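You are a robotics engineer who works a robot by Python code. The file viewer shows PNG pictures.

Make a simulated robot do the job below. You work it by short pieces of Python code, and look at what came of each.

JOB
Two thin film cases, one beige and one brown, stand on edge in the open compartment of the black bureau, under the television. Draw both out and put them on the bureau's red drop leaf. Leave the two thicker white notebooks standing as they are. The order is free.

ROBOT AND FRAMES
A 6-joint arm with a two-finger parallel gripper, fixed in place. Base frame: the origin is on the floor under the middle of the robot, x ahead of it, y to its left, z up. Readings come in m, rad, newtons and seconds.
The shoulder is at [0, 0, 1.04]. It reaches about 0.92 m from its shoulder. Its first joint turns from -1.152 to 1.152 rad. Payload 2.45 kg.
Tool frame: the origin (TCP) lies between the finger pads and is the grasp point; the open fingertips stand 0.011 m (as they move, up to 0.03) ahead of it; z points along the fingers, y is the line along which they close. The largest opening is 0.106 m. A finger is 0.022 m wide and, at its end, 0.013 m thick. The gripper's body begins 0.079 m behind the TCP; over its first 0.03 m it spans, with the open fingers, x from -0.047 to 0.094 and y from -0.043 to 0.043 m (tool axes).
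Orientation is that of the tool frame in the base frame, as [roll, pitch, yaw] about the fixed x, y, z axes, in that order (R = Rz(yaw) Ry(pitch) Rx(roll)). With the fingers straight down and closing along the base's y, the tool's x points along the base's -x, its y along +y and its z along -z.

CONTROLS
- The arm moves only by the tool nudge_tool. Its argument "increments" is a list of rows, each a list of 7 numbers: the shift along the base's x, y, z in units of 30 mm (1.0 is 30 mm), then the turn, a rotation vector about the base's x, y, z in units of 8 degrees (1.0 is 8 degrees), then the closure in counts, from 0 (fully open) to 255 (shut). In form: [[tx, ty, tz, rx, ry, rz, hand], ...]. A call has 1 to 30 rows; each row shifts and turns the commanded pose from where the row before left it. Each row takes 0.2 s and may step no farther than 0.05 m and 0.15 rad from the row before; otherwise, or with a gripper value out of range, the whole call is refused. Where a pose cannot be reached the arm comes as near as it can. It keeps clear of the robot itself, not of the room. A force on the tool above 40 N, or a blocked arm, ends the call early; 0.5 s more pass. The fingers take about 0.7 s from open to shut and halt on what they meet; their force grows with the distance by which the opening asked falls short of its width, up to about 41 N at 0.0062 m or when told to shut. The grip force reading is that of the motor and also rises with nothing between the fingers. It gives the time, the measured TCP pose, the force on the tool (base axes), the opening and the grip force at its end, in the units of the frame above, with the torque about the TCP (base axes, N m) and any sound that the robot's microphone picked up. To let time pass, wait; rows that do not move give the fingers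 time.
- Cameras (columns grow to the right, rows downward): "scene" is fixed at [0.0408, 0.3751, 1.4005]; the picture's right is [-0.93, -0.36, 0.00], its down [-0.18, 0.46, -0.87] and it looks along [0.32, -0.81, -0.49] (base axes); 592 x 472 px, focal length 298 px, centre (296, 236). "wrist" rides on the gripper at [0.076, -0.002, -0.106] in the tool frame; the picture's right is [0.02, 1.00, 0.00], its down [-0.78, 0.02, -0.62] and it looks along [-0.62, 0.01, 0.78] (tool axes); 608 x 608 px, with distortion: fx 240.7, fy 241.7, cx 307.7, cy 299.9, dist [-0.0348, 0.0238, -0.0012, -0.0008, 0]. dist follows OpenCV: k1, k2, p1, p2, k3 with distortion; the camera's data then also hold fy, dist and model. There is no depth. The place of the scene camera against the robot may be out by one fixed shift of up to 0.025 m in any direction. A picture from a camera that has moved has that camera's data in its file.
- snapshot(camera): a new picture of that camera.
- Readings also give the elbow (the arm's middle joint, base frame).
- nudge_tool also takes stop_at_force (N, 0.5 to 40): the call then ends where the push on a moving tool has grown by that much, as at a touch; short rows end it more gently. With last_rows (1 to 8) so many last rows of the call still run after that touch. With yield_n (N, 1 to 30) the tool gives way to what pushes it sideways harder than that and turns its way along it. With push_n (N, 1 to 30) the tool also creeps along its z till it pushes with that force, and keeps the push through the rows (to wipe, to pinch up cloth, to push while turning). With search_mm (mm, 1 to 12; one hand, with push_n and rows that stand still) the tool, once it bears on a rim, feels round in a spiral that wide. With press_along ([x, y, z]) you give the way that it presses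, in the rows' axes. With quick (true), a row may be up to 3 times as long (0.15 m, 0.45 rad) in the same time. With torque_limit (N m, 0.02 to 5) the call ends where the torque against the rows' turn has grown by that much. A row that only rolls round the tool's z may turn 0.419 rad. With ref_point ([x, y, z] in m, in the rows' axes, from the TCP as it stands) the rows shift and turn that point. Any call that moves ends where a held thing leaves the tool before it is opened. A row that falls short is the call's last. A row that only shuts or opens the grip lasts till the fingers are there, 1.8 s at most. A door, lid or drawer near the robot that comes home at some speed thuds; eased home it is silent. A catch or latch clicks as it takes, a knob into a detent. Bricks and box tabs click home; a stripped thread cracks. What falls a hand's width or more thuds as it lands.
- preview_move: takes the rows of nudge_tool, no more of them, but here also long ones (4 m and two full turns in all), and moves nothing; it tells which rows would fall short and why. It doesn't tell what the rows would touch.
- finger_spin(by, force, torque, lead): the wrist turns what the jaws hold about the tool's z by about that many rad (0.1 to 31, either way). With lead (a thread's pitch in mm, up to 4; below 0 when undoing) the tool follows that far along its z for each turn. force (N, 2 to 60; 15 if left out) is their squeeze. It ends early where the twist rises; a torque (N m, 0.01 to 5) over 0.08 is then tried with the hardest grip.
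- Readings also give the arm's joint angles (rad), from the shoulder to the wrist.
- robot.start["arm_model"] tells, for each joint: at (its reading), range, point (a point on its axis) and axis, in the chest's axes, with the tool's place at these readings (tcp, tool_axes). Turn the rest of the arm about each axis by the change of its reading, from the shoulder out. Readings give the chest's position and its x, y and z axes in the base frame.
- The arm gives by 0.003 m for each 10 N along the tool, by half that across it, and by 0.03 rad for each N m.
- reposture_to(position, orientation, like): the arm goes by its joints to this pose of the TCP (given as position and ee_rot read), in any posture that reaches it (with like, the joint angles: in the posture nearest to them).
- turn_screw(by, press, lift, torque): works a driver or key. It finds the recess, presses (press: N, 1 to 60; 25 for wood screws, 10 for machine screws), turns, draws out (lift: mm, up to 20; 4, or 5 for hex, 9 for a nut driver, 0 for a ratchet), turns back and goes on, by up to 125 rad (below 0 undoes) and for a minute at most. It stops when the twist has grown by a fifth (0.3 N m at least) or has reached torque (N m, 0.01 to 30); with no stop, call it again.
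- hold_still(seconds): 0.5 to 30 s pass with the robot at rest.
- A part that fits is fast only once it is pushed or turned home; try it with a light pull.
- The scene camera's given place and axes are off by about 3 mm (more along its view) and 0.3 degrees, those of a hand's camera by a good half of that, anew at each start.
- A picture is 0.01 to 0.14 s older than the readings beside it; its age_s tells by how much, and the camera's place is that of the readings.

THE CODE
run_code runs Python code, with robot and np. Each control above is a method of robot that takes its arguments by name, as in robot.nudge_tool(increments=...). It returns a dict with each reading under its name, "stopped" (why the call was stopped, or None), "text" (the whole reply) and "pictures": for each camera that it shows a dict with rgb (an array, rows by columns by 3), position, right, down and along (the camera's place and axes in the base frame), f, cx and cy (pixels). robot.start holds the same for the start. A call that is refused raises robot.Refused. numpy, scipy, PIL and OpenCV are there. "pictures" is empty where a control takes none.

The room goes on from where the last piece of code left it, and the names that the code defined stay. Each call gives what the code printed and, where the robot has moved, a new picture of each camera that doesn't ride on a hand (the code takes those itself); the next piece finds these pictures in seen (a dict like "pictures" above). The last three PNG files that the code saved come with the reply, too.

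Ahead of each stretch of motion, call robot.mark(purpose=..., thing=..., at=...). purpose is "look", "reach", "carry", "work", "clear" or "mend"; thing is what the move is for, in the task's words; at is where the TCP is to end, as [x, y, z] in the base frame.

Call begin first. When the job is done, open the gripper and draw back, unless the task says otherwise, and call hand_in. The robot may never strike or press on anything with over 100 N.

Request:
begin()

```text
The code runs in /workdir/runs/start0.
time: 0.0
position: [0.3584, -0.2262, 1.09]
ee_rot: [-3.142, 0.001, 3.141]
contact_force: [0.5, 0.0, -0.3]
wrist_torque: [0.01, 0.01, 0.02]
grip_width: 0.1059
grasp_force: 0.1
joint angles: [0.56, 0.12, 0.0, 1.686, 0.0, 1.571, -0.56]
elbow: [0.0329, -0.0195, 1.3497]
chest position: [-0.0009, -0.0001, 1.0403]
chest axes: [[1.0, 0.0, 0.0], [0.0, 1.0, 0.0], [0.0, 0.0, 1.0]]
at 0 s; pictures: scene
```

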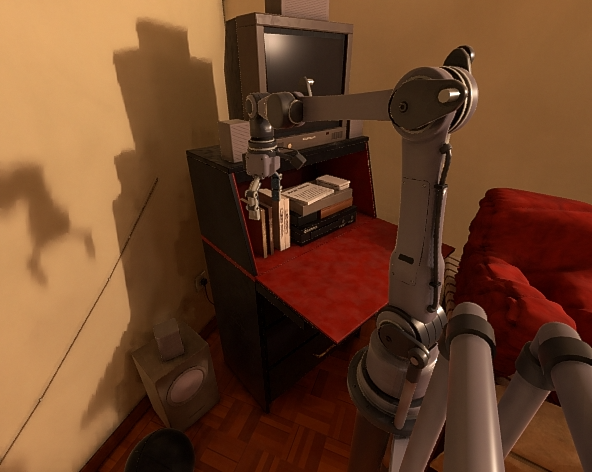

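```python
from PIL import Image
import json
print({k:v for k,v in robot.start.items() if k not in('pictures','text')})
s=robot.snapshot(camera='scene'); w=robot.snapshot(camera='wrist')
for r in (s,w):
    for c,p in r['pictures'].items():
        print(c,{k:v for k,v in p.items() if k!='rgb'})
S0=s['pictures']['scene']; W0=w['pictures']['wrist']
Image.fromarray(S0['rgb']).crop((170,110,430,370)).resize((1040,1040),Image.LANCZOS).save('s0.png')
Image.fromarray(W0['rgb']).resize((1216,1216),Image.LANCZOS).save('w0.png')
```

```text
{'stopped': None, 'time': 0.0, 'position': [0.3584, -0.2262, 1.09], 'ee_rot': [-3.142, 0.001, 3.141], 'contact_force': [0.5, 0.0, -0.3], 'wrist_torque': [0.01, 0.01, 0.02], 'grip_width': 0.1059, 'grasp_force': 0.1, 'joint angles': [0.56, 0.12, 0.0, 1.686, 0.0, 1.571, -0.56], 'elbow': [0.0329, -0.0195, 1.3497], 'chest position': [-0.0009, -0.0001, 1.0403], 'chest axes': [[1.0, 0.0, 0.0], [0.0, 1.0, 0.0], [0.0, 0.0, 1.0]], 'arm_model': {'at': [0.5606, 0.12078, 0.0, 1.68529, -0.00035, 1.57062, -0.5606], 'range': [[-1.11701, 1.11701], [-0.90757, 1.46608], [0.0, 0.0], [0.48869, 2.9147], [-2.86234, 2.86234], [-2.00713, 2.00713], [-3.00197, 3.00197]], 'point': [[0.0, 0.0, -0.115], [0.0, 0.0, 0.0], [0.0096, -0.006, 0.0929], [0.0319, -0.02, 0.3097], [0.2742, -0.1721, 0.2768], [0.3589, -0.2253, 0.2768], [0.3589, -0.2253, 0.2128]], 'axis': [[0.0, 0.0, -1.0], [0.0, 0.0, 0.0], [0.0, 0.0, 0.0], [0.0, 0.0, 0.0], [0.8469, -0.5318, 0.0], [0.5318, 0.8469, -0.0003], [0.0001, -0.0004, -1.0]], 'slides': [False, False, False, False, False, False, False], 'tcp': [0.3589, -0.2254, 0.0508], 'tool_axes': [[-1.0, 0.0001, -0.0001], [0.0001, 1.0, -0.0004], [0.0001, -0.0004, -1.0]]}}
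scene {'position': array([0.0408, 0.3751, 1.4005]), 'right': array([-0.9319, -0.3626,  0.    ]), 'down': array([-0.1775,  0.4562, -0.872 ]), 'along': array([ 0.3162, -0.8127, -0.4895]), 'f': 298.3, 'cx': 296.0, 'cy': 236.0, 'age_s': 0.03}
wrist {'position': array([ 0.283 , -0.2263,  1.1986]), 'right': array([-2.070e-02,  9.998e-01, -1.000e-04]), 'down': array([0.7833, 0.0163, 0.6215]), 'along': array([ 0.6213,  0.0128, -0.7835]), 'f': 240.7, 'cx': 307.7, 'cy': 299.9, 'fy': 241.7, 'dist': array([-0.0348,  0.0238, -0.0012, -0.0008,  0.    ]), 'model': 'radial', 'age_s': 0.04}
at 0 s; pictures: s0.png, w0.png
```

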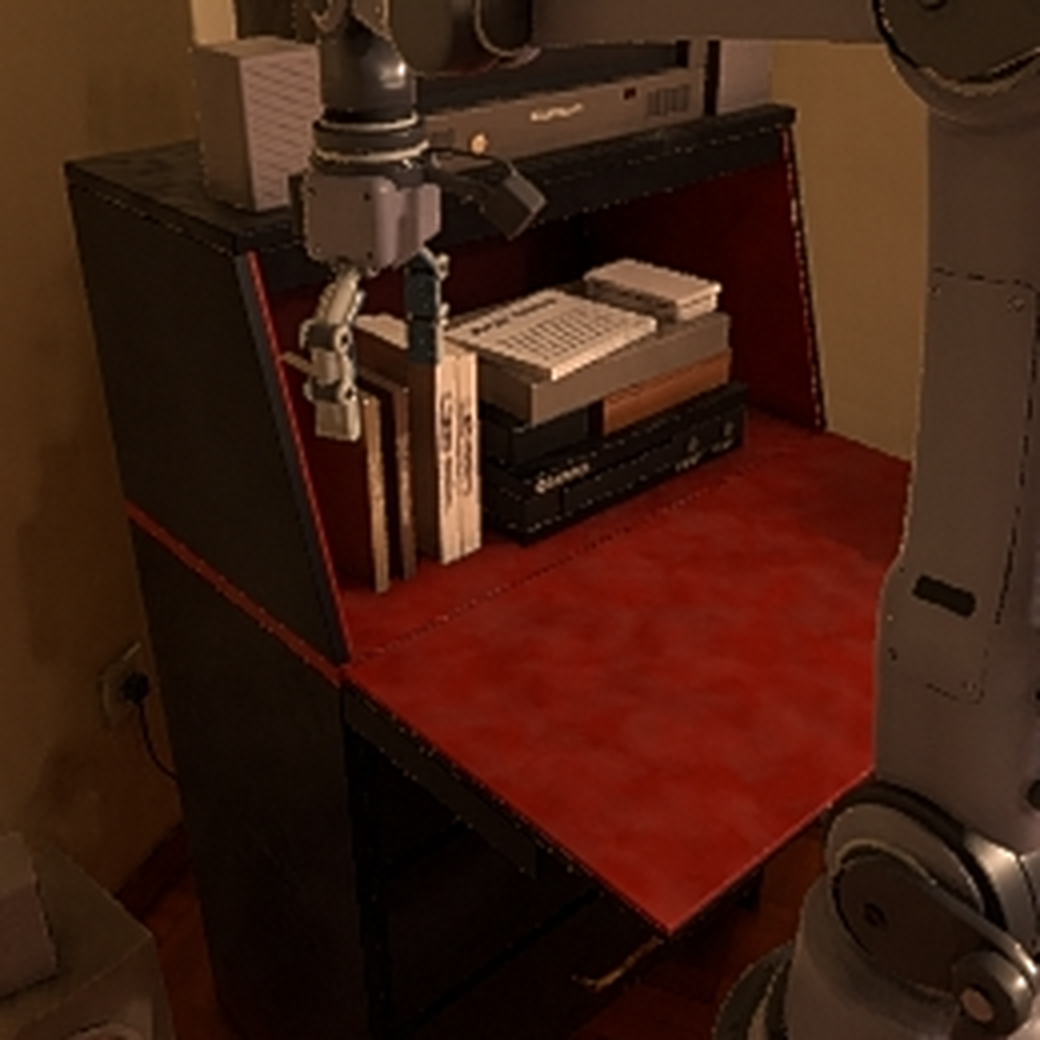

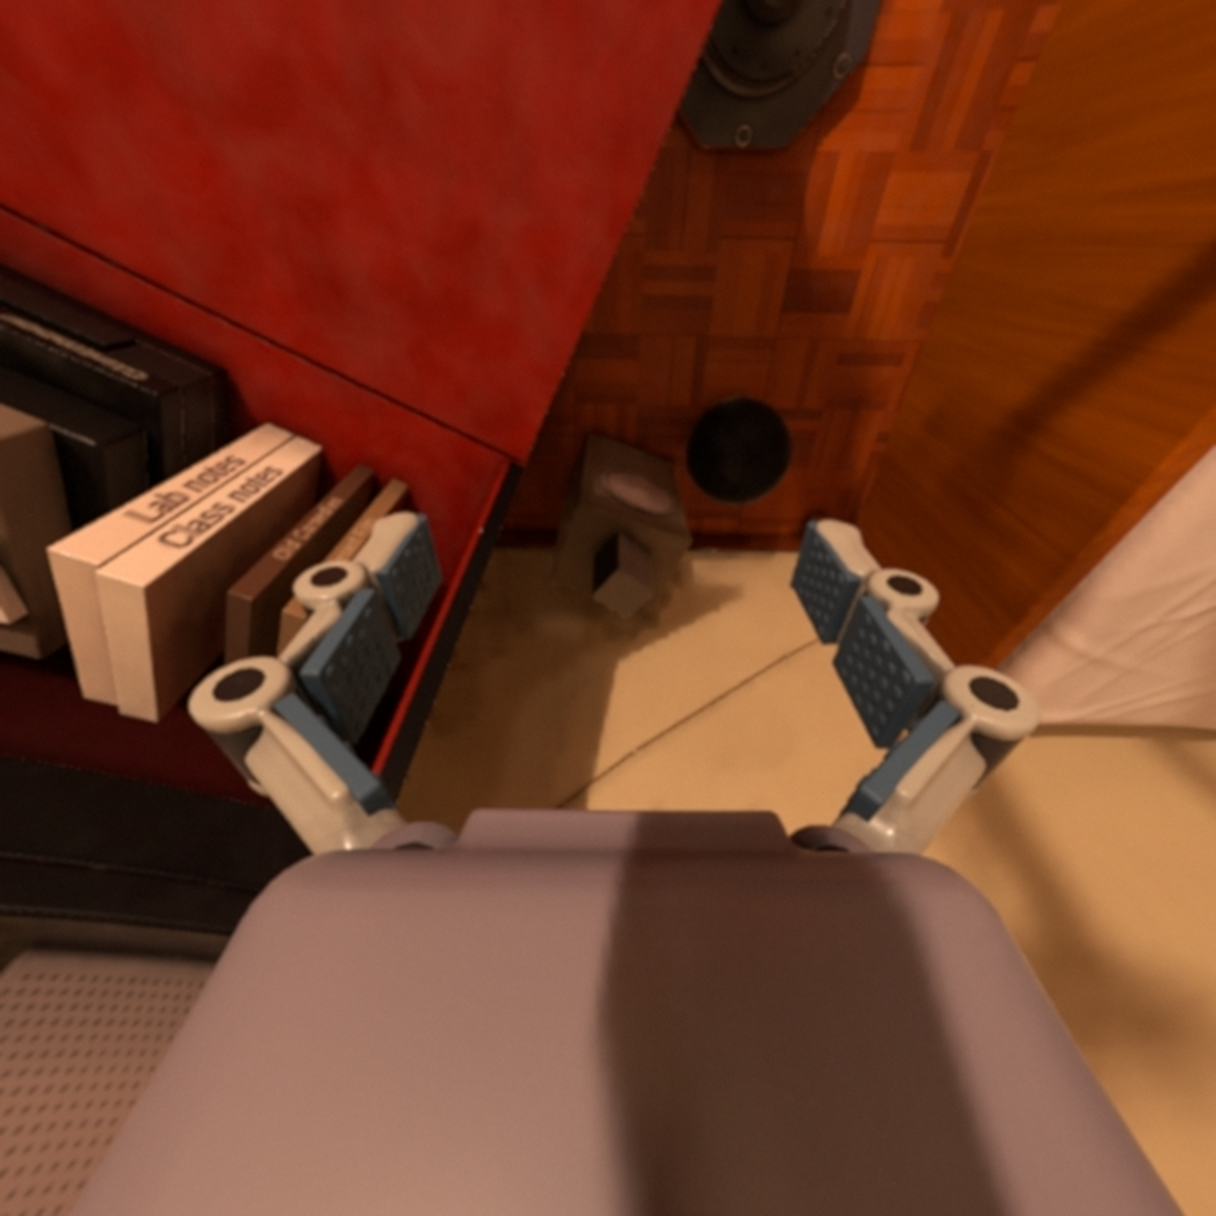

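```python
import cv2
from scipy.spatial.transform import Rotation as Rot
def crop(p,box,k,name,gain=1.0,grid=10,gamma=1.0):
    x0,y0,x1,y1=box
    im=p['rgb'][y0:y1,x0:x1].astype(float)/255
    im=(np.clip(im*gain,0,1)**gamma*255).astype(np.uint8)
    im=cv2.resize(im,None,fx=k,fy=k,interpolation=cv2.INTER_CUBIC)
    im=np.ascontiguousarray(im)
    for x in range((x0//grid+1)*grid,x1,grid):
        X=int((x-x0+0.5)*k); cv2.line(im,(X,0),(X,8),(0,255,0),1); cv2.putText(im,str(x),(X-12,20),0,0.4,(0,255,0),1)
    for y in range((y0//grid+1)*grid,y1,grid):
        Y=int((y-y0+0.5)*k); cv2.line(im,(0,Y),(8,Y),(0,255,0),1); cv2.putText(im,str(y),(10,Y+4),0,0.4,(0,255,0),1)
    Image.fromarray(im).save(name); return im
def ray(p,u,v):
    if 'dist' in p:
        K=np.array([[p['f'],0,p['cx']],[0,p['fy'],p['cy']],[0,0,1]])
        x,y=cv2.undistortPoints(np.array([[[u,v]]],float),K,np.array(p['dist'],float))[0,0]
    else: x,y=(u-p['cx'])/p['f'],(v-p['cy'])/p['f']
    d=p['along']+x*p['right']+y*p['down']; return np.array(p['position']),d/np.linalg.norm(d)
def proj(p,P):
    P=np.atleast_2d(P)-p['position']; c=np.stack([P@p['right'],P@p['down'],P@p['along']],1)
    if 'dist' in p:
        K=np.array([[p['f'],0,p['cx']],[0,p['fy'],p['cy']],[0,0,1]])
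        return cv2.projectPoints(c,np.zeros(3),np.zeros(3),K,np.array(p['dist'],float))[0][:,0]
    return np.stack([p['cx']+p['f']*c[:,0]/c[:,2],p['cy']+p['f']*c[:,1]/c[:,2]],1)
def tri(*obs):
    A=np.zeros((3,3));b=np.zeros(3);rs=[]
    for p,u,v in obs:
        o,d=ray(p,u,v);M=np.eye(3)-np.outer(d,d);A+=M;b+=M@o;rs.append((o,M))
    X=np.linalg.solve(A,b);return X,[round(float(np.linalg.norm(M@(X-o))),4) for o,M in rs]
def onz(p,u,v,z):
    o,d=ray(p,u,v);return o+d*(z-o[2])/d[2]
np.set_printoptions(precision=4,suppress=True)
crop(S0,(230,170,320,290),10,'a.png',1.4,gamma=0.8)
crop(W0,(10,190,280,400),5,'b.png',1.2,gamma=0.8)
```

```text
at 0 s; pictures: a.png, b.png
```

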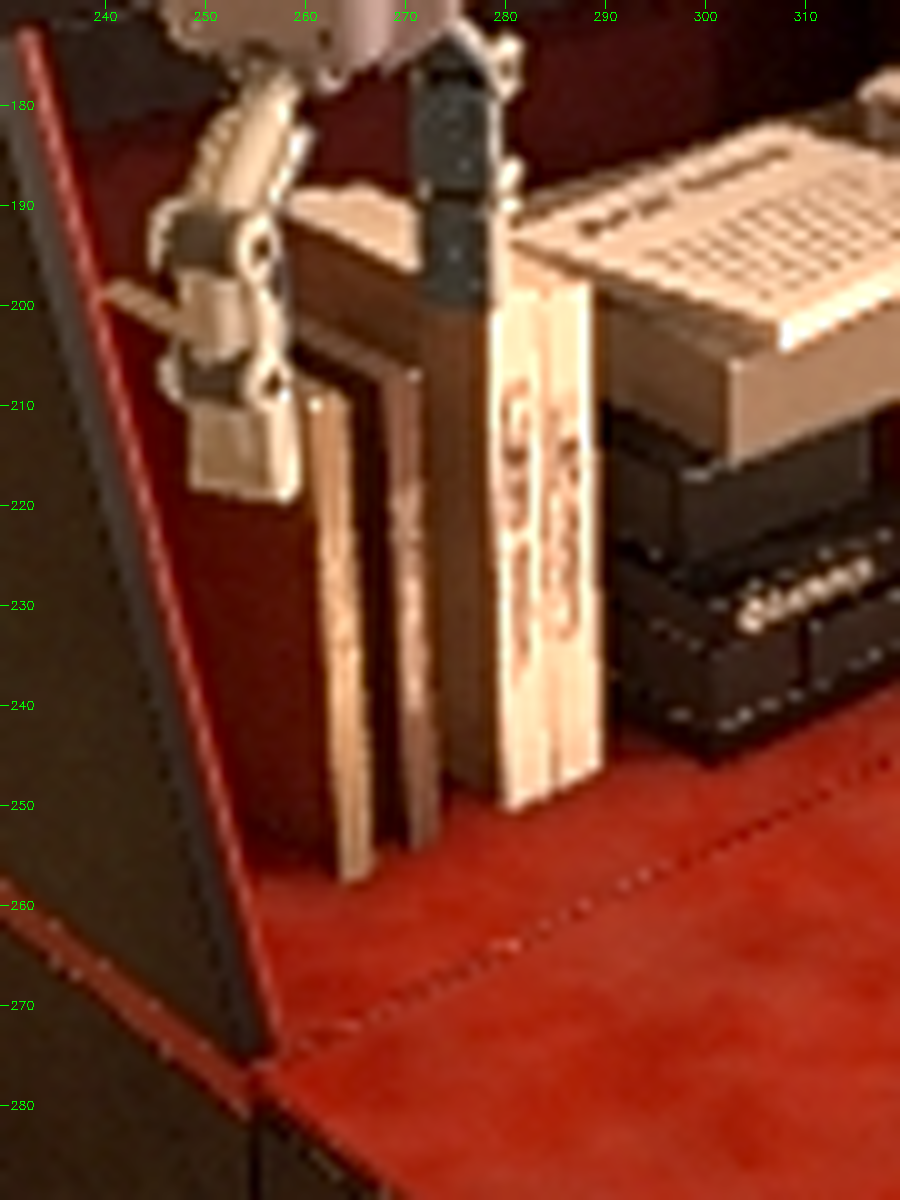

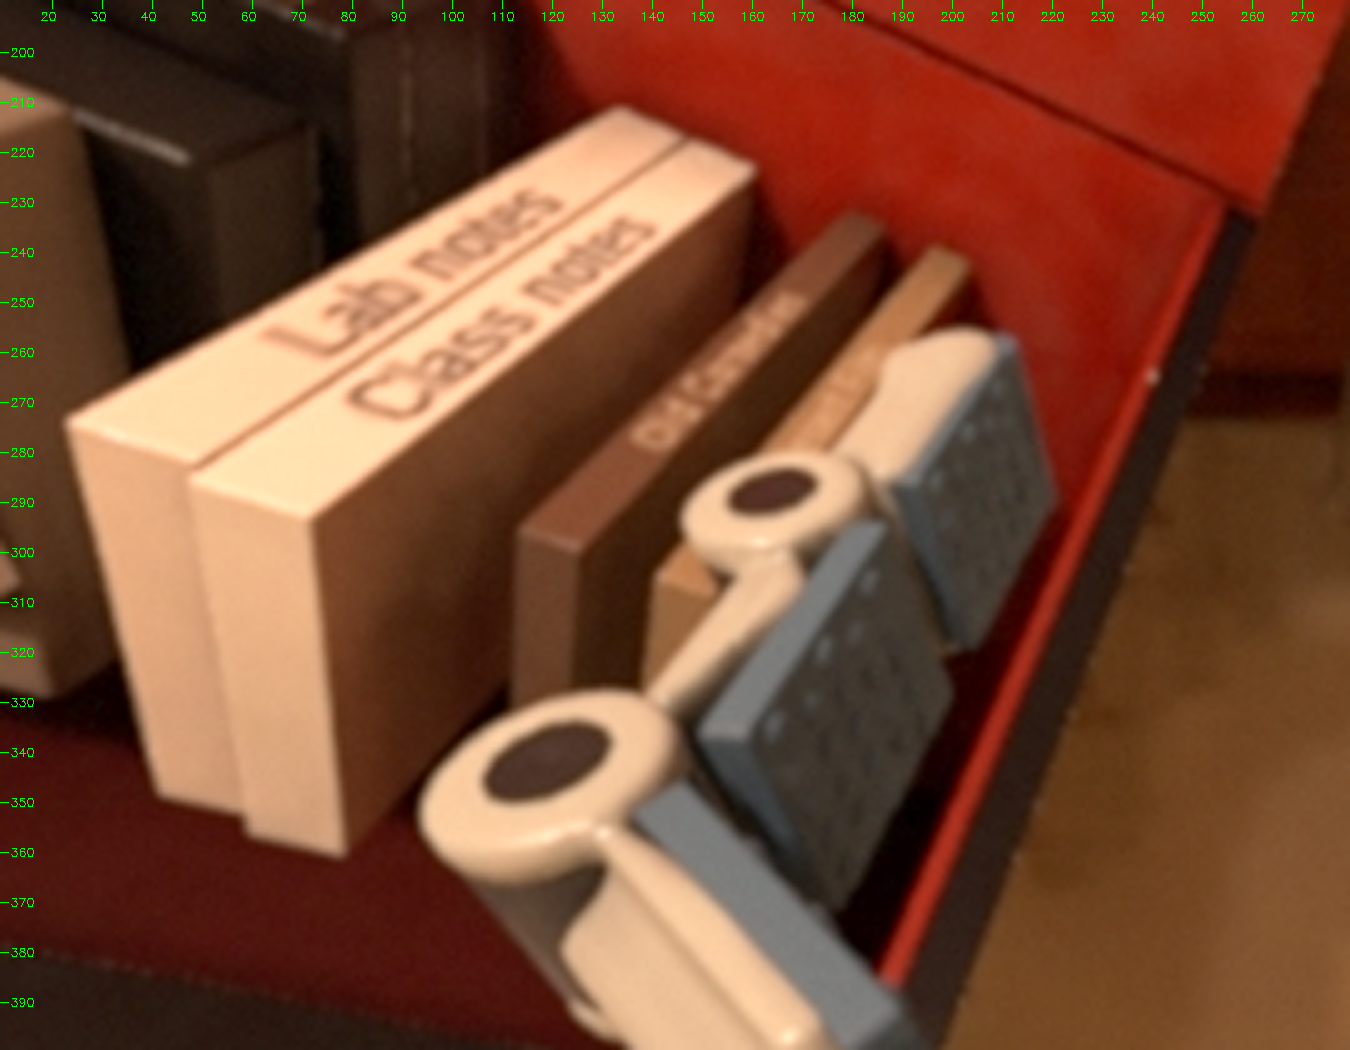

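```python
def a(X,Y): return (S0,230+X/10-.5,170+Y/10-.5)
def b(X,Y): return (W0,10+X/5-.5,190+Y/5-.5)
pts={'class_bl':(a(503,812),b(757,170)),'lab_br':(a(603,768),b(620,104)),'lab_tr':(a(592,283),b(66,423)),
'class_tl':(a(490,305),b(313,519)),
'brown_bl':(a(410,853),b(886,226)),'brown_br':(a(440,843),b(855,209)),'brown_tl':(a(386,380),b(579,546)),'brown_tr':(a(420,372),b(519,529)),
'beige_bl':(a(342,884),b(970,260)),'beige_br':(a(375,874),b(938,244)),'beige_tr':(a(347,398),b(655,573)),
'hinge':(a(252,1070),b(1260,212)),'hinge_in':(a(283,1058),b(1225,198)),'lab_back':(a(362,184),b(158,795))}
T={}
for k,o in pts.items():
    T[k],e=tri(*o);print(k,T[k],e)
crop(S0,(170,100,480,370),4,'a.png',1.6,gamma=0.7,grid=20)
```

```text
class_bl [ 0.4287 -0.4578  0.8249] [0.0008, 0.0008]
lab_br [ 0.4045 -0.4889  0.8313] [0.0029, 0.0029]
lab_tr [ 0.3848 -0.4412  1.0429] [0.0015, 0.0015]
class_tl [ 0.4091 -0.4223  1.0381] [0.0012, 0.0012]
brown_bl [ 0.448  -0.4221  0.8241] [0.0001, 0.0001]
brown_br [ 0.4408 -0.43    0.8255] [0.0008, 0.0008]
brown_tl [ 0.4357 -0.4037  1.0144] [0.0034, 0.0034]
brown_tr [ 0.4288 -0.4116  1.0159] [0.002, 0.002]
beige_bl [ 0.4617 -0.3979  0.8221] [0.0012, 0.0012]
beige_br [ 0.4546 -0.4071  0.8228] [0.0, 0.0]
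beige_tr [ 0.446  -0.3956  1.0099] [0.0032, 0.0032]
hinge [ 0.4457 -0.2999  0.8147] [0.0008, 0.0008]
hinge_in [ 0.4413 -0.3116  0.8128] [0.0002, 0.0002]
lab_back [ 0.4945 -0.5092  1.0331] [0.0057, 0.0057]
at 0 s; pictures: a.png
```

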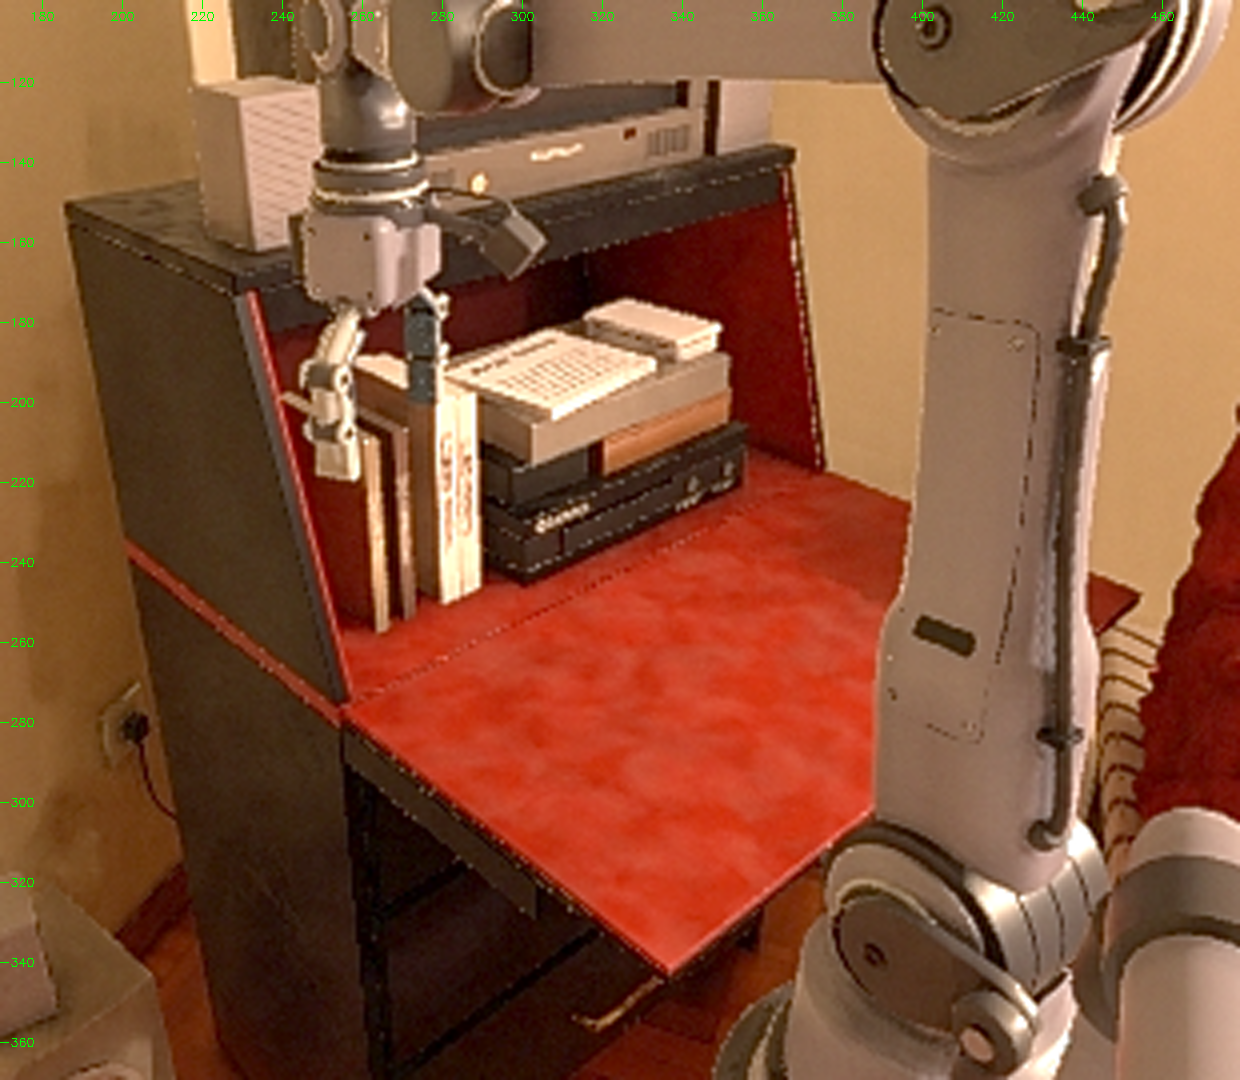

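```python
print('vanish z wrist',proj(W0,W0['position']+np.array([0,0,-1.])), 'scene',proj(S0,S0['position']+np.array([0,0,-1.])))
for k1,k2 in [('lab_br','lab_tr'),('class_bl','class_tl'),('brown_bl','brown_tl'),('brown_br','brown_tr'),('beige_br','beige_tr')]:
    out=[]
    for i in (0,1):
        o,d1=ray(*pts[k1][i]);o,d2=ray(*pts[k2][i])
        out.append((round(np.degrees(np.arctan2(d1[1],d1[0])),2),round(np.degrees(np.arctan2(d2[1],d2[0])),2)))
    print(k1,out)
P0=np.array(robot.start['position']);R0=Rot.from_euler('xyz',robot.start['ee_rot']).as_matrix()
for y in(.053,-.053):
  for x in (.011,-.011):
    q=P0+R0@np.array([x,y,.011]);print(x,y,q,proj(S0,q),proj(W0,q))
crop(S0,(235,140,315,230),12,'a.png',1.4,gamma=0.8)
```

```text
vanish z wrist [[307.6092 110.0191]] scene [[296.     767.3945]]
lab_br [(np.float64(-67.35), np.float64(-67.24)), (np.float64(-64.61), np.float64(-64.3))]
class_bl [(np.float64(-65.08), np.float64(-65.14)), (np.float64(-57.67), np.float64(-57.5))]
brown_bl [(np.float64(-62.94), np.float64(-62.93)), (np.float64(-49.89), np.float64(-49.91))]
brown_br [(np.float64(-63.63), np.float64(-63.64)), (np.float64(-52.07), np.float64(-52.18))]
beige_br [(np.float64(-62.12), np.float64(-62.1)), (np.float64(-46.51), np.float64(-46.63))]
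0.011 0.053 [ 0.3474 -0.1732  1.079 ] [[258.9427 225.6778]] [[399.8631 258.7575]]
-0.011 0.053 [ 0.3694 -0.1732  1.079 ] [[250.6577 224.1209]] [[390.7245 290.5432]]
0.011 -0.053 [ 0.3474 -0.2792  1.079 ] [[277.6117 208.4769]] [[210.0961 255.04  ]]
-0.011 -0.053 [ 0.3694 -0.2792  1.079 ] [[270.0629 207.24  ]] [[218.3139 287.4844]]
at 0 s; pictures: a.png
```

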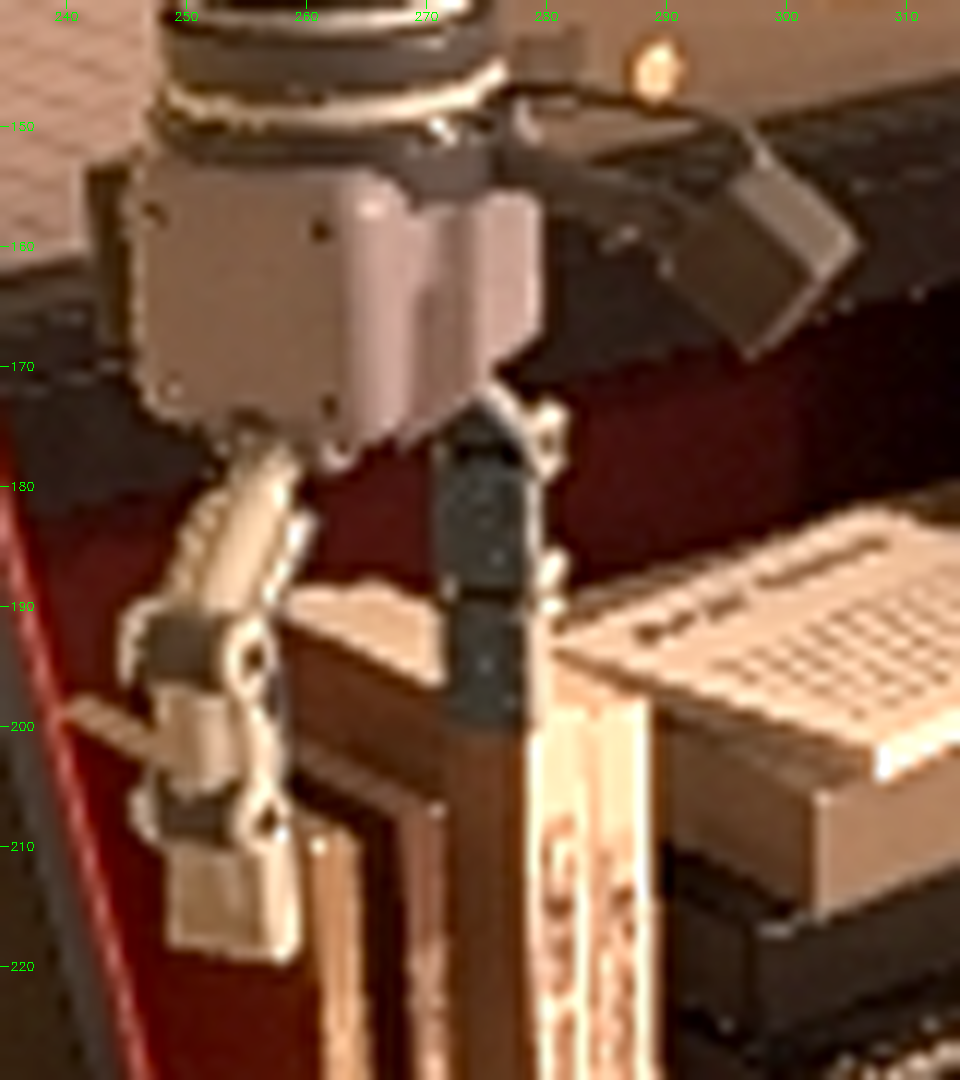

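```python
from scipy.optimize import least_squares
def shifted(p,s,r=(0,0,0)):
    q=dict(p);q['position']=np.array(p['position'])+s;M=Rot.from_rotvec(r).as_matrix()
    for k in('right','down','along'):q[k]=M@p[k]
    return q
pairs=[('lab_br','lab_tr'),('class_bl','class_tl'),('brown_bl','brown_tl'),('brown_br','brown_tr'),('beige_br','beige_tr')]
singles=['beige_bl','hinge','hinge_in']
tips=[((.011,-.053,.011),(278.3,200.6)),((-.011,-.053,.011),(271.3,199.8))]
def res(x,ret=False):
    Sx=shifted(S0,x[:3],x[3:6]);z0,hb,hc=x[6:9];r=[];out={};i=9
    for k1,k2 in pairs:
        xy=x[i:i+2];i+=2
        out[k1]=np.r_[xy,z0];out[k2]=np.r_[xy,z0+(hb if k1[0] in 'lc' else hc)]
    for k in singles:
        out[k]=np.r_[x[i:i+2],z0];i+=2
    for k,P in out.items():
        r+=list(proj(Sx,P)[0]-pts[k][0][1:]);r+=list(proj(W0,P)[0]-pts[k][1][1:])
    for t,uv in tips: r+=list((proj(Sx,P0+R0@np.array(t))[0]-uv)*0.7)
    r+=list(x[:3]/0.03)+list(x[3:6]/0.004*0.7)
    return out if ret else np.array(r)
x0=np.r_[np.zeros(6),.82,.21,.19,np.concatenate([T[k][:2] for k in [p[0] for p in pairs]+singles])]
f=least_squares(res,x0);print(f.x[:9],np.abs(f.fun).max(),np.sqrt(np.mean(f.fun**2)))
M=res(f.x,True)
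for k,v in M.items():print(k,v)
SH=f.x[:6].copy();S=shifted(S0,SH[:3],SH[3:])
z0=f.x[6]
def c4(X,Y): return (170+X/4-.5,100+Y/4-.5)
for n,q in dict(hingeL=(342,708),hingeR=(826,470),leafFL=(670,972),leafFR=(1141,594),backL=(128,540),vcrL=(525,583),vcrR=(745,487)).items():
    print(n,onz(S,*c4(*q),z0))
for q in [(0,207),(250,332),(500,450),(530,455),(720,0),(640,205)]:
    print(q,onz(W0,q[0]/2-.25,q[1]/2-.25,z0))
```

```text
[ 0.0034  0.0003 -0.0211  0.0012 -0.0012  0.0022  0.7864  0.2009  0.1885] 1.1627322558850892 0.3577755867669773
lab_br [ 0.4231 -0.5185  0.7864]
lab_tr [ 0.4231 -0.5185  0.9873]
class_bl [ 0.446  -0.4829  0.7864]
class_tl [ 0.446  -0.4829  0.9873]
brown_bl [ 0.464  -0.4411  0.7864]
brown_tl [ 0.464  -0.4411  0.9749]
brown_br [ 0.4583 -0.452   0.7864]
brown_tr [ 0.4583 -0.452   0.9749]
beige_br [ 0.4712 -0.4253  0.7864]
beige_tr [ 0.4712 -0.4253  0.9749]
beige_bl [ 0.4776 -0.4145  0.7864]
hinge [ 0.4569 -0.3055  0.7864]
hinge_in [ 0.4518 -0.3172  0.7864]
hingeL [ 0.4561 -0.3064  0.7864]
hingeR [ 0.1534 -0.9037  0.7864]
leafFL [ 0.1383 -0.1413  0.7864]
leafFR [-0.1634 -0.7374  0.7864]
backL [ 0.7951 -0.4779  0.7864]
vcrL [ 0.3861 -0.5455  0.7864]
vcrR [ 0.2309 -0.8271  0.7864]
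(0, 207) [ 0.2942 -0.6261  0.7864]
(250, 332) [ 0.3556 -0.5043  0.7864]
(500, 450) [ 0.4441 -0.3249  0.7864]
(530, 455) [ 0.4482 -0.2989  0.7864]
(720, 0) [ 0.1903 -0.1707  0.7864]
(640, 205) [ 0.2745 -0.2103  0.7864]
at 0 s; pictures: none, as the robot has not moved
```

```python
O=np.array([0.456,-0.306,0]);yawB=np.radians(-26.9)
U=np.array([np.cos(yawB),np.sin(yawB),0]);V=np.array([-np.sin(yawB),np.cos(yawB),0]);Z=np.array([0,0,1.])
RB=np.stack([U,V,Z],1)
def B(u,v,z):return O+u*U+v*V+z*Z
def toB(P):return (np.asarray(P)-O)@RB
for k,v in M.items():print(k,toB(v))
am=robot.start['arm_model'];qat=np.array(am['at']);pt=np.array(am['point']);ax=np.array(am['axis'],float)
ax[1]=ax[3]=[0.5318,0.8469,0]
CH=np.array([-0.0009,-0.0001,1.0403])
def fk(q,full=False):
    R=np.eye(3);t=np.zeros(3);ps=[]
    for i in range(7):
        ps.append(R@pt[i]+t+CH)
        if i==2:continue
        Ri=Rot.from_rotvec(ax[i]/np.linalg.norm(ax[i])*(q[i]-qat[i])).as_matrix()
        t=t+R@(pt[i]-Ri@pt[i]);R=R@Ri
    P=R@np.array(am['tcp'])+t+CH;Rt=R@np.array(am['tool_axes']).T
    return (P,Rt,ps) if full else (P,Rt)
def ik(P,R,q0):
    idx=[0,1,3,4,5,6]
    def r(x):
        q=np.zeros(7);q[idx]=x;p,Rr=fk(q)
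        return np.r_[p-P,0.3*Rot.from_matrix(Rr@R.T).as_rotvec(),1e-5*(x-np.array(q0)[idx])]
    s=least_squares(r,np.array(q0)[idx]);q=np.zeros(7);q[idx]=s.x;return q
def toolR(d,up,al):
    z=np.cos(al)*d-np.sin(al)*up;y=np.cross(up,d);return np.stack([np.cross(y,z),y,z],1)
AL=np.radians(15)
Rg=toolR(U,Z,AL)
qs=np.array(robot.start['joint angles'])
qpre=ik(B(-.005,-.093,.935),Rg,[.8,.8,0,2,0,-.7,0]);print('pre',qpre)
qg=ik(B(.062,-.093,.921),Rg,qpre);print('grasp',qg)
qo=ik(B(-.09,-.093,.94),Rg,qpre);print('out',qo)
th=np.radians(35)
d=-V*np.cos(th)-Z*np.sin(th)
for nm,up,u in(('A',U,-.14),('B',-U,-.22)):
    for v in(-.27,-.09):
        q=ik(B(u,v,.865),toolR(d,up,AL),qo+np.array([0,0,0,0,-1,0,0]));print(nm,v,q,toB(fk(q,True)[2][5]))
print(am['range'])
crop(W0,(170,240,440,390),5,'b.png',1.2,gamma=0.8)
```

```text
lab_br [ 0.0668 -0.2044  0.7864]
lab_tr [ 0.0668 -0.2044  0.9873]
class_bl [ 0.0711 -0.1623  0.7864]
class_tl [ 0.0711 -0.1623  0.9873]
brown_bl [ 0.0683 -0.1169  0.7864]
brown_tl [ 0.0683 -0.1169  0.9749]
brown_br [ 0.0681 -0.1292  0.7864]
brown_tr [ 0.0681 -0.1292  0.9749]
beige_br [ 0.0675 -0.0995  0.7864]
beige_tr [ 0.0675 -0.0995  0.9749]
beige_bl [ 0.0683 -0.087   0.7864]
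hinge [0.0006 0.0008 0.7864]
hinge_in [ 0.0013 -0.0119  0.7864]
pre [ 0.9277  0.4844  0.      2.2214 -0.6903 -0.7356  0.4223]
grasp [ 0.8572  0.6464  0.      2.0009 -0.6366 -0.6616  0.4226]
out [ 1.0596  0.3157  0.      2.4667 -0.8021 -0.8447  0.4298]
A -0.27 [ 0.796   0.768   0.      1.7403 -1.1062  1.1978  0.4305] [-0.0815 -0.0912  0.9902]
A -0.09 [ 0.4206  0.7118  0.      1.8407 -0.9069  1.4122  0.6238] [-0.0815  0.0888  0.9902]
B -0.27 [ 1.0014  0.3961  0.      2.384  -5.0691 -0.6279  1.0652] [-0.2785 -0.0912  0.9902]
B -0.09 [ 0.3849  0.3118  0.      2.5186 -4.5598 -0.9609  1.0852] [-0.2785  0.0888  0.9902]
[[-1.11701, 1.11701], [-0.90757, 1.46608], [0.0, 0.0], [0.48869, 2.9147], [-2.86234, 2.86234], [-2.00713, 2.00713], [-3.00197, 3.00197]]
at 0 s; pictures: b.png
```

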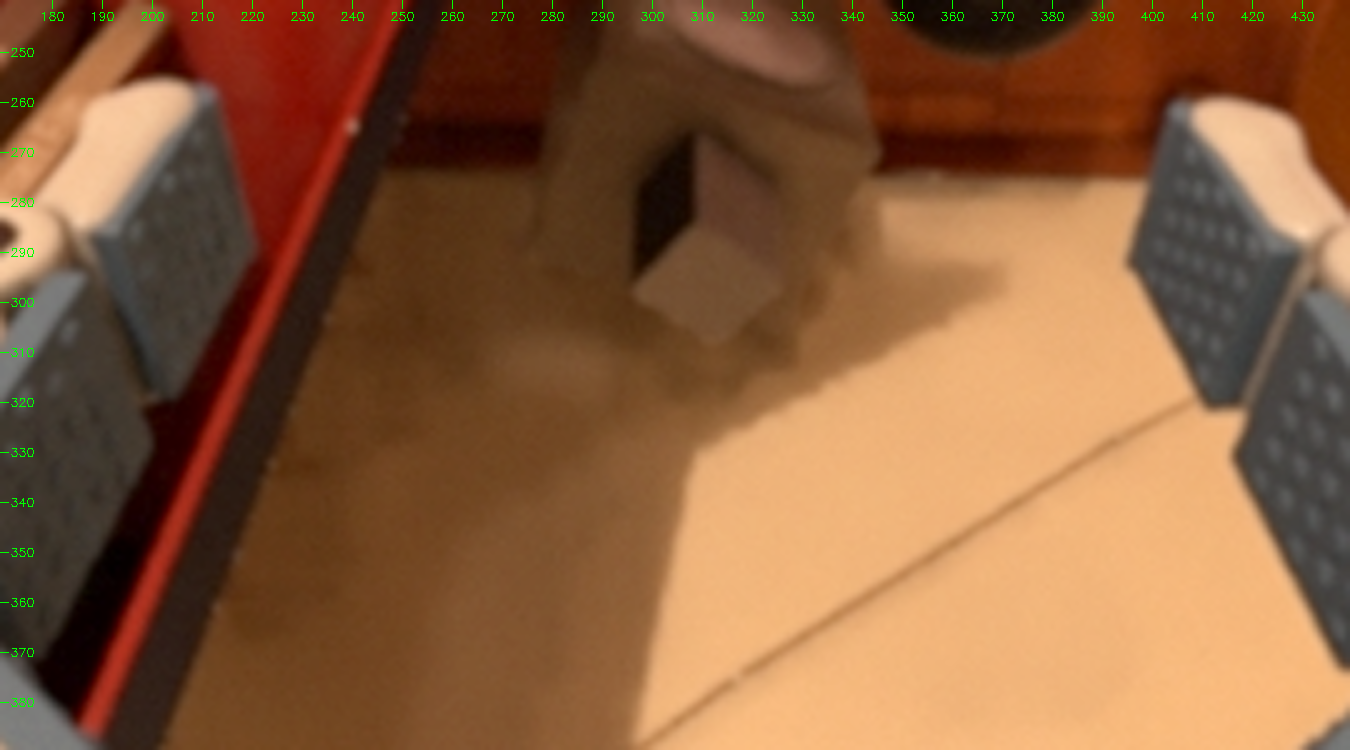

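```python
def pose(r):return np.array(r['position']),Rot.from_euler('xyz',r['ee_rot']).as_matrix()
def mkrows(P,R,path):
    rows=[]
    for p,r,h in path:
        rows.append([float(x) for x in np.r_[(p-P)/0.03,Rot.from_matrix(r@R.T).as_rotvec()/np.radians(8)]]+[float(h)]);P,R=p,r
    return rows
def ease(n,a=0.25):
    t=(np.arange(n)+.5)/n;w=np.minimum(1,np.minimum(t,1-t)/a);return np.cumsum(w)/w.sum()
def lim(rows):
    r=np.array(rows);return np.linalg.norm(r[:,:3],axis=1).max()*.03,np.linalg.norm(r[:,3:6],axis=1).max()*np.radians(8)
Ppre=B(-.005,-.093,.936)
qpre=ik(Ppre,Rg,qpre)
q0=ik(P0,R0,qs)
path=[]
for s in ease(15):
    q=q0+(qpre-q0)*s;p,r=fk(q);path.append((p,r,round(200*min(1,s*1.3))))
    print(toB(p),r[:,2]@RB,round(q[5],3))
rows=mkrows(P0,R0,path);print(lim(rows))
pv=robot.preview_move(increments=rows);print(pv)
```

```text
[-0.1188  0.0229  1.0858] [ 0.0165 -0.009  -0.9998] 1.54
[-0.1063  0.0103  1.0736] [ 0.0633 -0.0389 -0.9972] 1.459
[-0.0869 -0.0108  1.0549] [ 0.1396 -0.0897 -0.9861] 1.323
[-0.0627 -0.0398  1.0318] [ 0.2427 -0.1589 -0.957 ] 1.132
[-0.0405 -0.0685  1.011 ] [ 0.3488 -0.2242 -0.91  ] 0.928
[-0.022  -0.0933  0.9937] [ 0.4507 -0.2743 -0.8495] 0.723
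[-0.0071 -0.1127  0.9794] [ 0.5485 -0.3044 -0.7788] 0.519
[ 0.0041 -0.1259  0.9675] [ 0.6413 -0.3114 -0.7013] 0.315
[ 0.0116 -0.1323  0.9576] [ 0.7278 -0.2939 -0.6196] 0.111
[ 0.015  -0.132   0.9493] [ 0.8058 -0.2524 -0.5358] -0.094
[ 0.0139 -0.1252  0.9428] [ 0.8727 -0.189  -0.4503] -0.298
[ 0.0085 -0.1137  0.9384] [ 0.9227 -0.1134 -0.3686] -0.488
[ 0.002  -0.1029  0.9366] [ 0.9498 -0.0521 -0.3085] -0.625
[-0.0031 -0.0956  0.9361] [ 0.9624 -0.0132 -0.2714] -0.706
[-0.005 -0.093  0.936] [ 0.9659  0.     -0.2588] -0.734
(np.float64(0.044256662578323946), np.float64(0.15319067210406276))
{'stopped': None, 'text': 'would fall short: row 15 (row 15: joint 3 at its end (1 is at the shoulder); short by 0.005 m and 0.017 rad; no clear posture reaches the last pose from here; it does with the tool turned by [0.035, 0.192, -0.175] rad about the base axes)', 'would fall short': 'row 15 (row 15: joint 3 at its end (1 is at the shoulder); short by 0.005 m and 0.017 rad; no clear posture reaches the last pose from here; it does with the tool turned by [0.035, 0.192, -0.175] rad about the base axes)', 'pictures': {}}
at 0 s; pictures: scene
```

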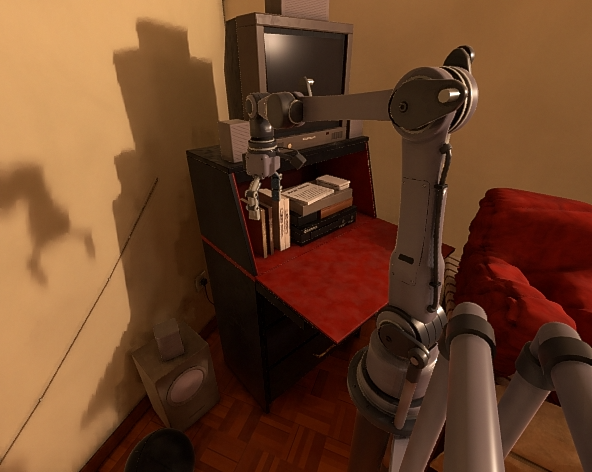

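```python
def fk(q,full=False):
    r=np.array([np.cos(q[0]),-np.sin(q[0]),0]);l=np.array([np.sin(q[0]),np.cos(q[0]),0])
    E=CH+0.312*(np.sin(q[1])*r+np.cos(q[1])*Z)
    Wb=E+0.288*(np.sin(q[3])*r+np.cos(q[3])*Z);Wc=Wb+0.1*r
    F=np.stack([r,l,Z],1)@Rot.from_euler('XYX',[q[4],q[5],q[6]]).as_matrix()
    R=np.stack([-F[:,2],F[:,1],F[:,0]],1);P=Wc+0.226*R[:,2]
    return (P,R,[E,Wb,Wc]) if full else (P,R)
print(fk(qat),am['tcp'])
AL=np.radians(35);Rg=toolR(U,Z,AL)
qpre=ik(B(0.0,-.093,.975),Rg,[.8,.5,0,2.5,0,.7,0]);print('pre',qpre)
qg=ik(B(.065,-.093,.945),Rg,qpre);print('grasp',qg)
qo=ik(B(-.09,-.093,.965),Rg,qpre);print('out',qo)
for thd in(35,45):
  th=np.radians(thd)
  for hd in(-90,-60):
    h=np.cos(np.radians(hd))*U+np.sin(np.radians(hd))*V;d=h*np.cos(th)-Z*np.sin(th);lft=np.cross(Z,h)
    for nm,up,u in(('A',lft,-.13),('B',-lft,-.22)):
      for v in(-.27,-.09):
        q=ik(B(u,v,.865),toolR(d,up,AL),qo+np.array([0,0,0,0,1,0,0]));print(thd,hd,nm,v,q,toB(fk(q,True)[2][2]))
def ony(p,u,v,P,R,k,val):
    o,d=ray(p,u,v);o=R.T@(o-P);d=R.T@d;return o+d*(val-o[k])/d[k]
for uv in[(212.5,257),(221,290),(190,286),(203,319)]:print(ony(W0,*uv,P0,R0,1,-.053))
for uv in[(403.5,260),(395,292),(425,289),(411,321)]:print(ony(W0,*uv,P0,R0,1,.053))
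```

```text
(array([ 0.3579, -0.2255,  1.0911]), array([[-1.    , -0.    , -0.    ],
       [-0.    ,  1.    , -0.0004],
       [ 0.    , -0.0004, -1.    ]])) [0.3589, -0.2254, 0.0508]
pre [ 0.8848  0.3783  0.      2.4709  0.5228  0.7235 -0.6555]
grasp [ 0.8271  0.5922  0.      2.465   0.4636  0.6961 -0.5774]
out [ 1.0007  0.2275  0.      2.6195  0.6263  0.7866 -0.7975]
35 -90 A -0.27 [ 0.7955  1.1031  0.      2.3867 -1.0501  1.9054 -0.1958] [-0.0004 -0.1184  0.9712]
35 -90 A -0.09 [ 0.4776  1.0385  0.      2.4812 -0.9632  2.175  -0.0057] [-0.0004  0.0616  0.9712]
35 -90 B -0.27 [ 1.2239  0.8202  0.      3.3474  2.9398 -0.5002 -0.9598] [-0.3496 -0.1184  0.9712]
35 -90 B -0.09 [ 0.4921  1.0174  0.      3.7693  2.191  -0.9415 -0.016 ] [-0.3496  0.0616  0.9712]
35 -60 A -0.27 [ 0.7695  0.9164  0.      2.6891 -1.0789  1.4681 -0.4368] [-0.0936 -0.0739  0.9712]
35 -60 A -0.09 [ 0.3812  0.89    0.      2.7436 -1.066   1.8102 -0.2516] [-0.0936  0.1061  0.9712]
35 -60 B -0.27 [1.5678 0.7964 0.     3.2122 0.9122 0.8752 0.8423] [-0.4081 -0.2035  0.9712]
35 -60 B -0.09 [1.0459 1.2281 0.     4.0638 0.4147 0.5391 1.4787] [-0.4081 -0.0235  0.9712]
45 -90 A -0.27 [ 0.8293  1.0612  0.      2.3222 -0.9093  1.9102 -0.2672] [-0.0004 -0.1391  0.9959]
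45 -90 A -0.09 [ 0.5156  0.9778  0.      2.4334 -0.8072  2.1487 -0.0389] [-0.0004  0.0409  0.9959]
45 -90 B -0.27 [ 1.2772  0.676   0.      3.1808  3.166  -0.618  -1.08  ] [-0.3496 -0.1391  0.9959]
45 -90 B -0.09 [ 0.5971  0.8233  0.      3.6137  2.428  -0.8729 -0.1177] [-0.3496  0.0409  0.9959]
45 -60 A -0.27 [ 0.7984  0.8699  0.      2.5921 -0.9518  1.5121 -0.5625] [-0.0832 -0.0918  0.9959]
45 -60 A -0.09 [ 0.4218  0.8285  0.      2.6605 -0.9306  1.8178 -0.3406] [-0.0832  0.0882  0.9959]
45 -60 B -0.27 [1.5645 0.6813 0.     3.0479 0.8035 0.9871 1.0093] [-0.3977 -0.2214  0.9959]
45 -60 B -0.09 [1.0973 0.898  0.     3.7346 0.4615 0.7035 1.5137] [-0.3977 -0.0414  0.9959]
[ 0.0085 -0.053   0.0135]
[-0.015 -0.053  0.014]
[ 0.0107 -0.053  -0.0183]
[-0.0113 -0.053  -0.0168]
[0.0129 0.053  0.0061]
[-0.0075  0.053   0.0047]
[ 0.0147  0.053  -0.023 ]
[-0.0056  0.053  -0.0219]
at 0 s; pictures: none, as the robot has not moved
```

```python
from scipy.spatial.transform import Slerp
def slerp(Ra,Rb,s):return Rot.from_rotvec(s*Rot.from_matrix(Rb@Ra.T).as_rotvec()).as_matrix()@Ra
def show(r):print({k:r[k] for k in r if k not in('pictures','text')});print('B',toB(r['position']))
Ppre=B(0.003,-.092,.976)
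path=[(P0+(Ppre-P0)*s,slerp(R0,Rg,s),round(206*min(1,s*1.3))) for s in ease(12)]
rows=mkrows(P0,R0,path);print(lim(rows))
pv=robot.preview_move(increments=rows);print(pv['text'])
if 'would fall short: row' not in pv['text']:
    robot.mark(purpose='reach',thing='beige film case',at=[float(x) for x in Ppre])
    r=robot.nudge_tool(increments=rows);show(r);CP,CR=Ppre,Rg
    W1=robot.snapshot(camera='wrist')['pictures']['wrist'];r1=r
    Image.fromarray(W1['rgb']).resize((1216,1216),Image.LANCZOS).save('w.png')
```

```text
(np.float64(0.02305953121683364), np.float64(0.1177163898660739))
every row is in reach
{'stopped': None, 'time': 2.9, 'position': [0.417, -0.389, 0.9766], 'ee_rot': [-3.138, 0.958, 2.671], 'contact_force': [0.7, 0.1, 0.5], 'wrist_torque': [0.0, 0.0, 0.0], 'grip_width': 0.02, 'grasp_force': 0.1, 'joint angles': [0.878, 0.374, 0.0, 2.461, 0.508, 0.719, -0.641], 'elbow': [0.0728, -0.0877, 1.3314], "joints allow a turn about the tool's z of": [3.665, -2.269], 'chest position': [-0.0009, -0.0001, 1.0403], 'chest axes': [[1.0, 0.0, 0.0], [0.0, 1.0, 0.0], [0.0, 0.0, 1.0]]}
B [ 0.0028 -0.0917  0.9766]
at 3 s; pictures: scene, w.png
```

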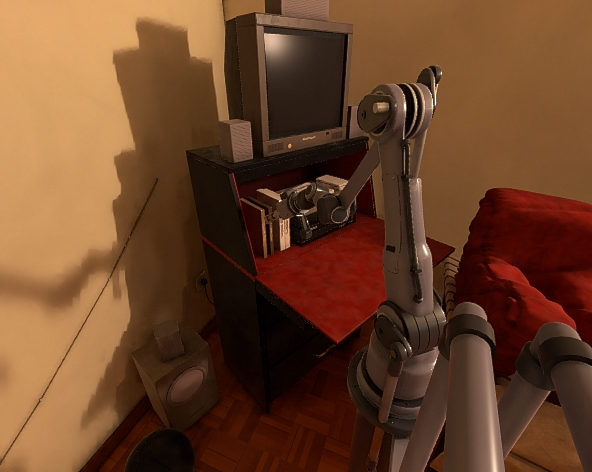

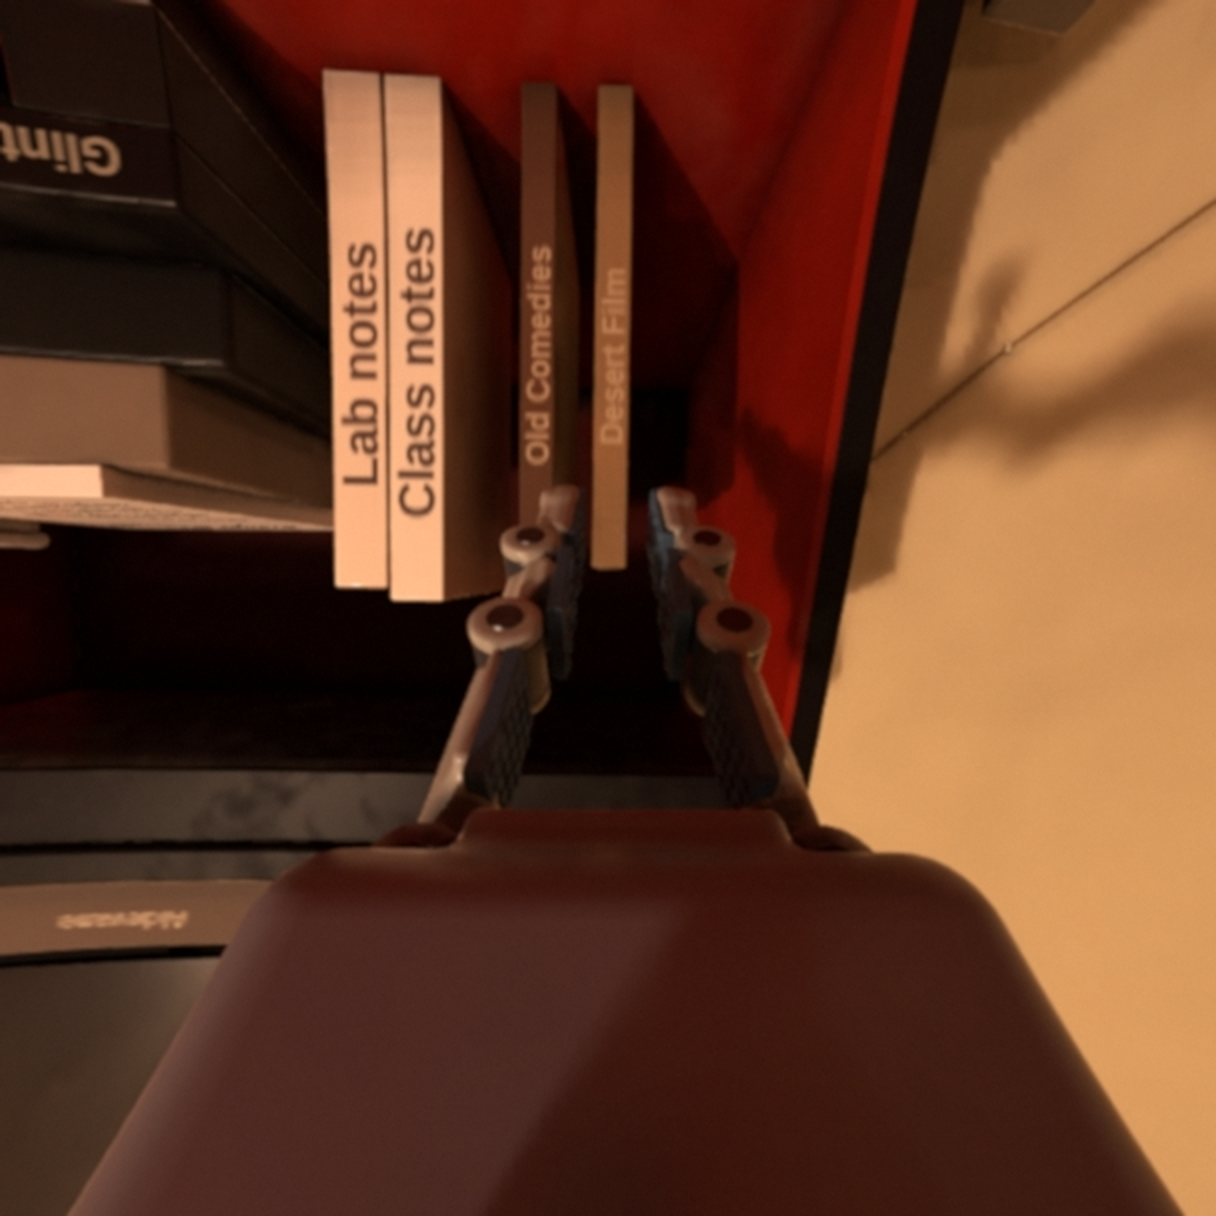

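```python
crop(W1,(235,215,395,365),8,'a.png',2.0,gamma=0.75)
crop(W1,(150,20,340,70),7,'b.png',1.6,gamma=0.8)
S1=seen['scene'];crop(S1,(230,165,370,275),8,'c.png',1.8,gamma=0.75)
print({k:v for k,v in W1.items() if k!='rgb'})
```

```text
{'position': array([ 0.2993, -0.3307,  0.9756]), 'right': array([ 0.4442,  0.8957, -0.0204]), 'down': array([-0.0424,  0.0437,  0.9981]), 'along': array([ 0.8949, -0.4425,  0.0573]), 'f': 240.7, 'cx': 307.7, 'cy': 299.9, 'fy': 241.7, 'dist': array([-0.0348,  0.0238, -0.0012, -0.0008,  0.    ]), 'model': 'radial', 'age_s': 0.034}
at 3 s; pictures: a.png, b.png, c.png
```

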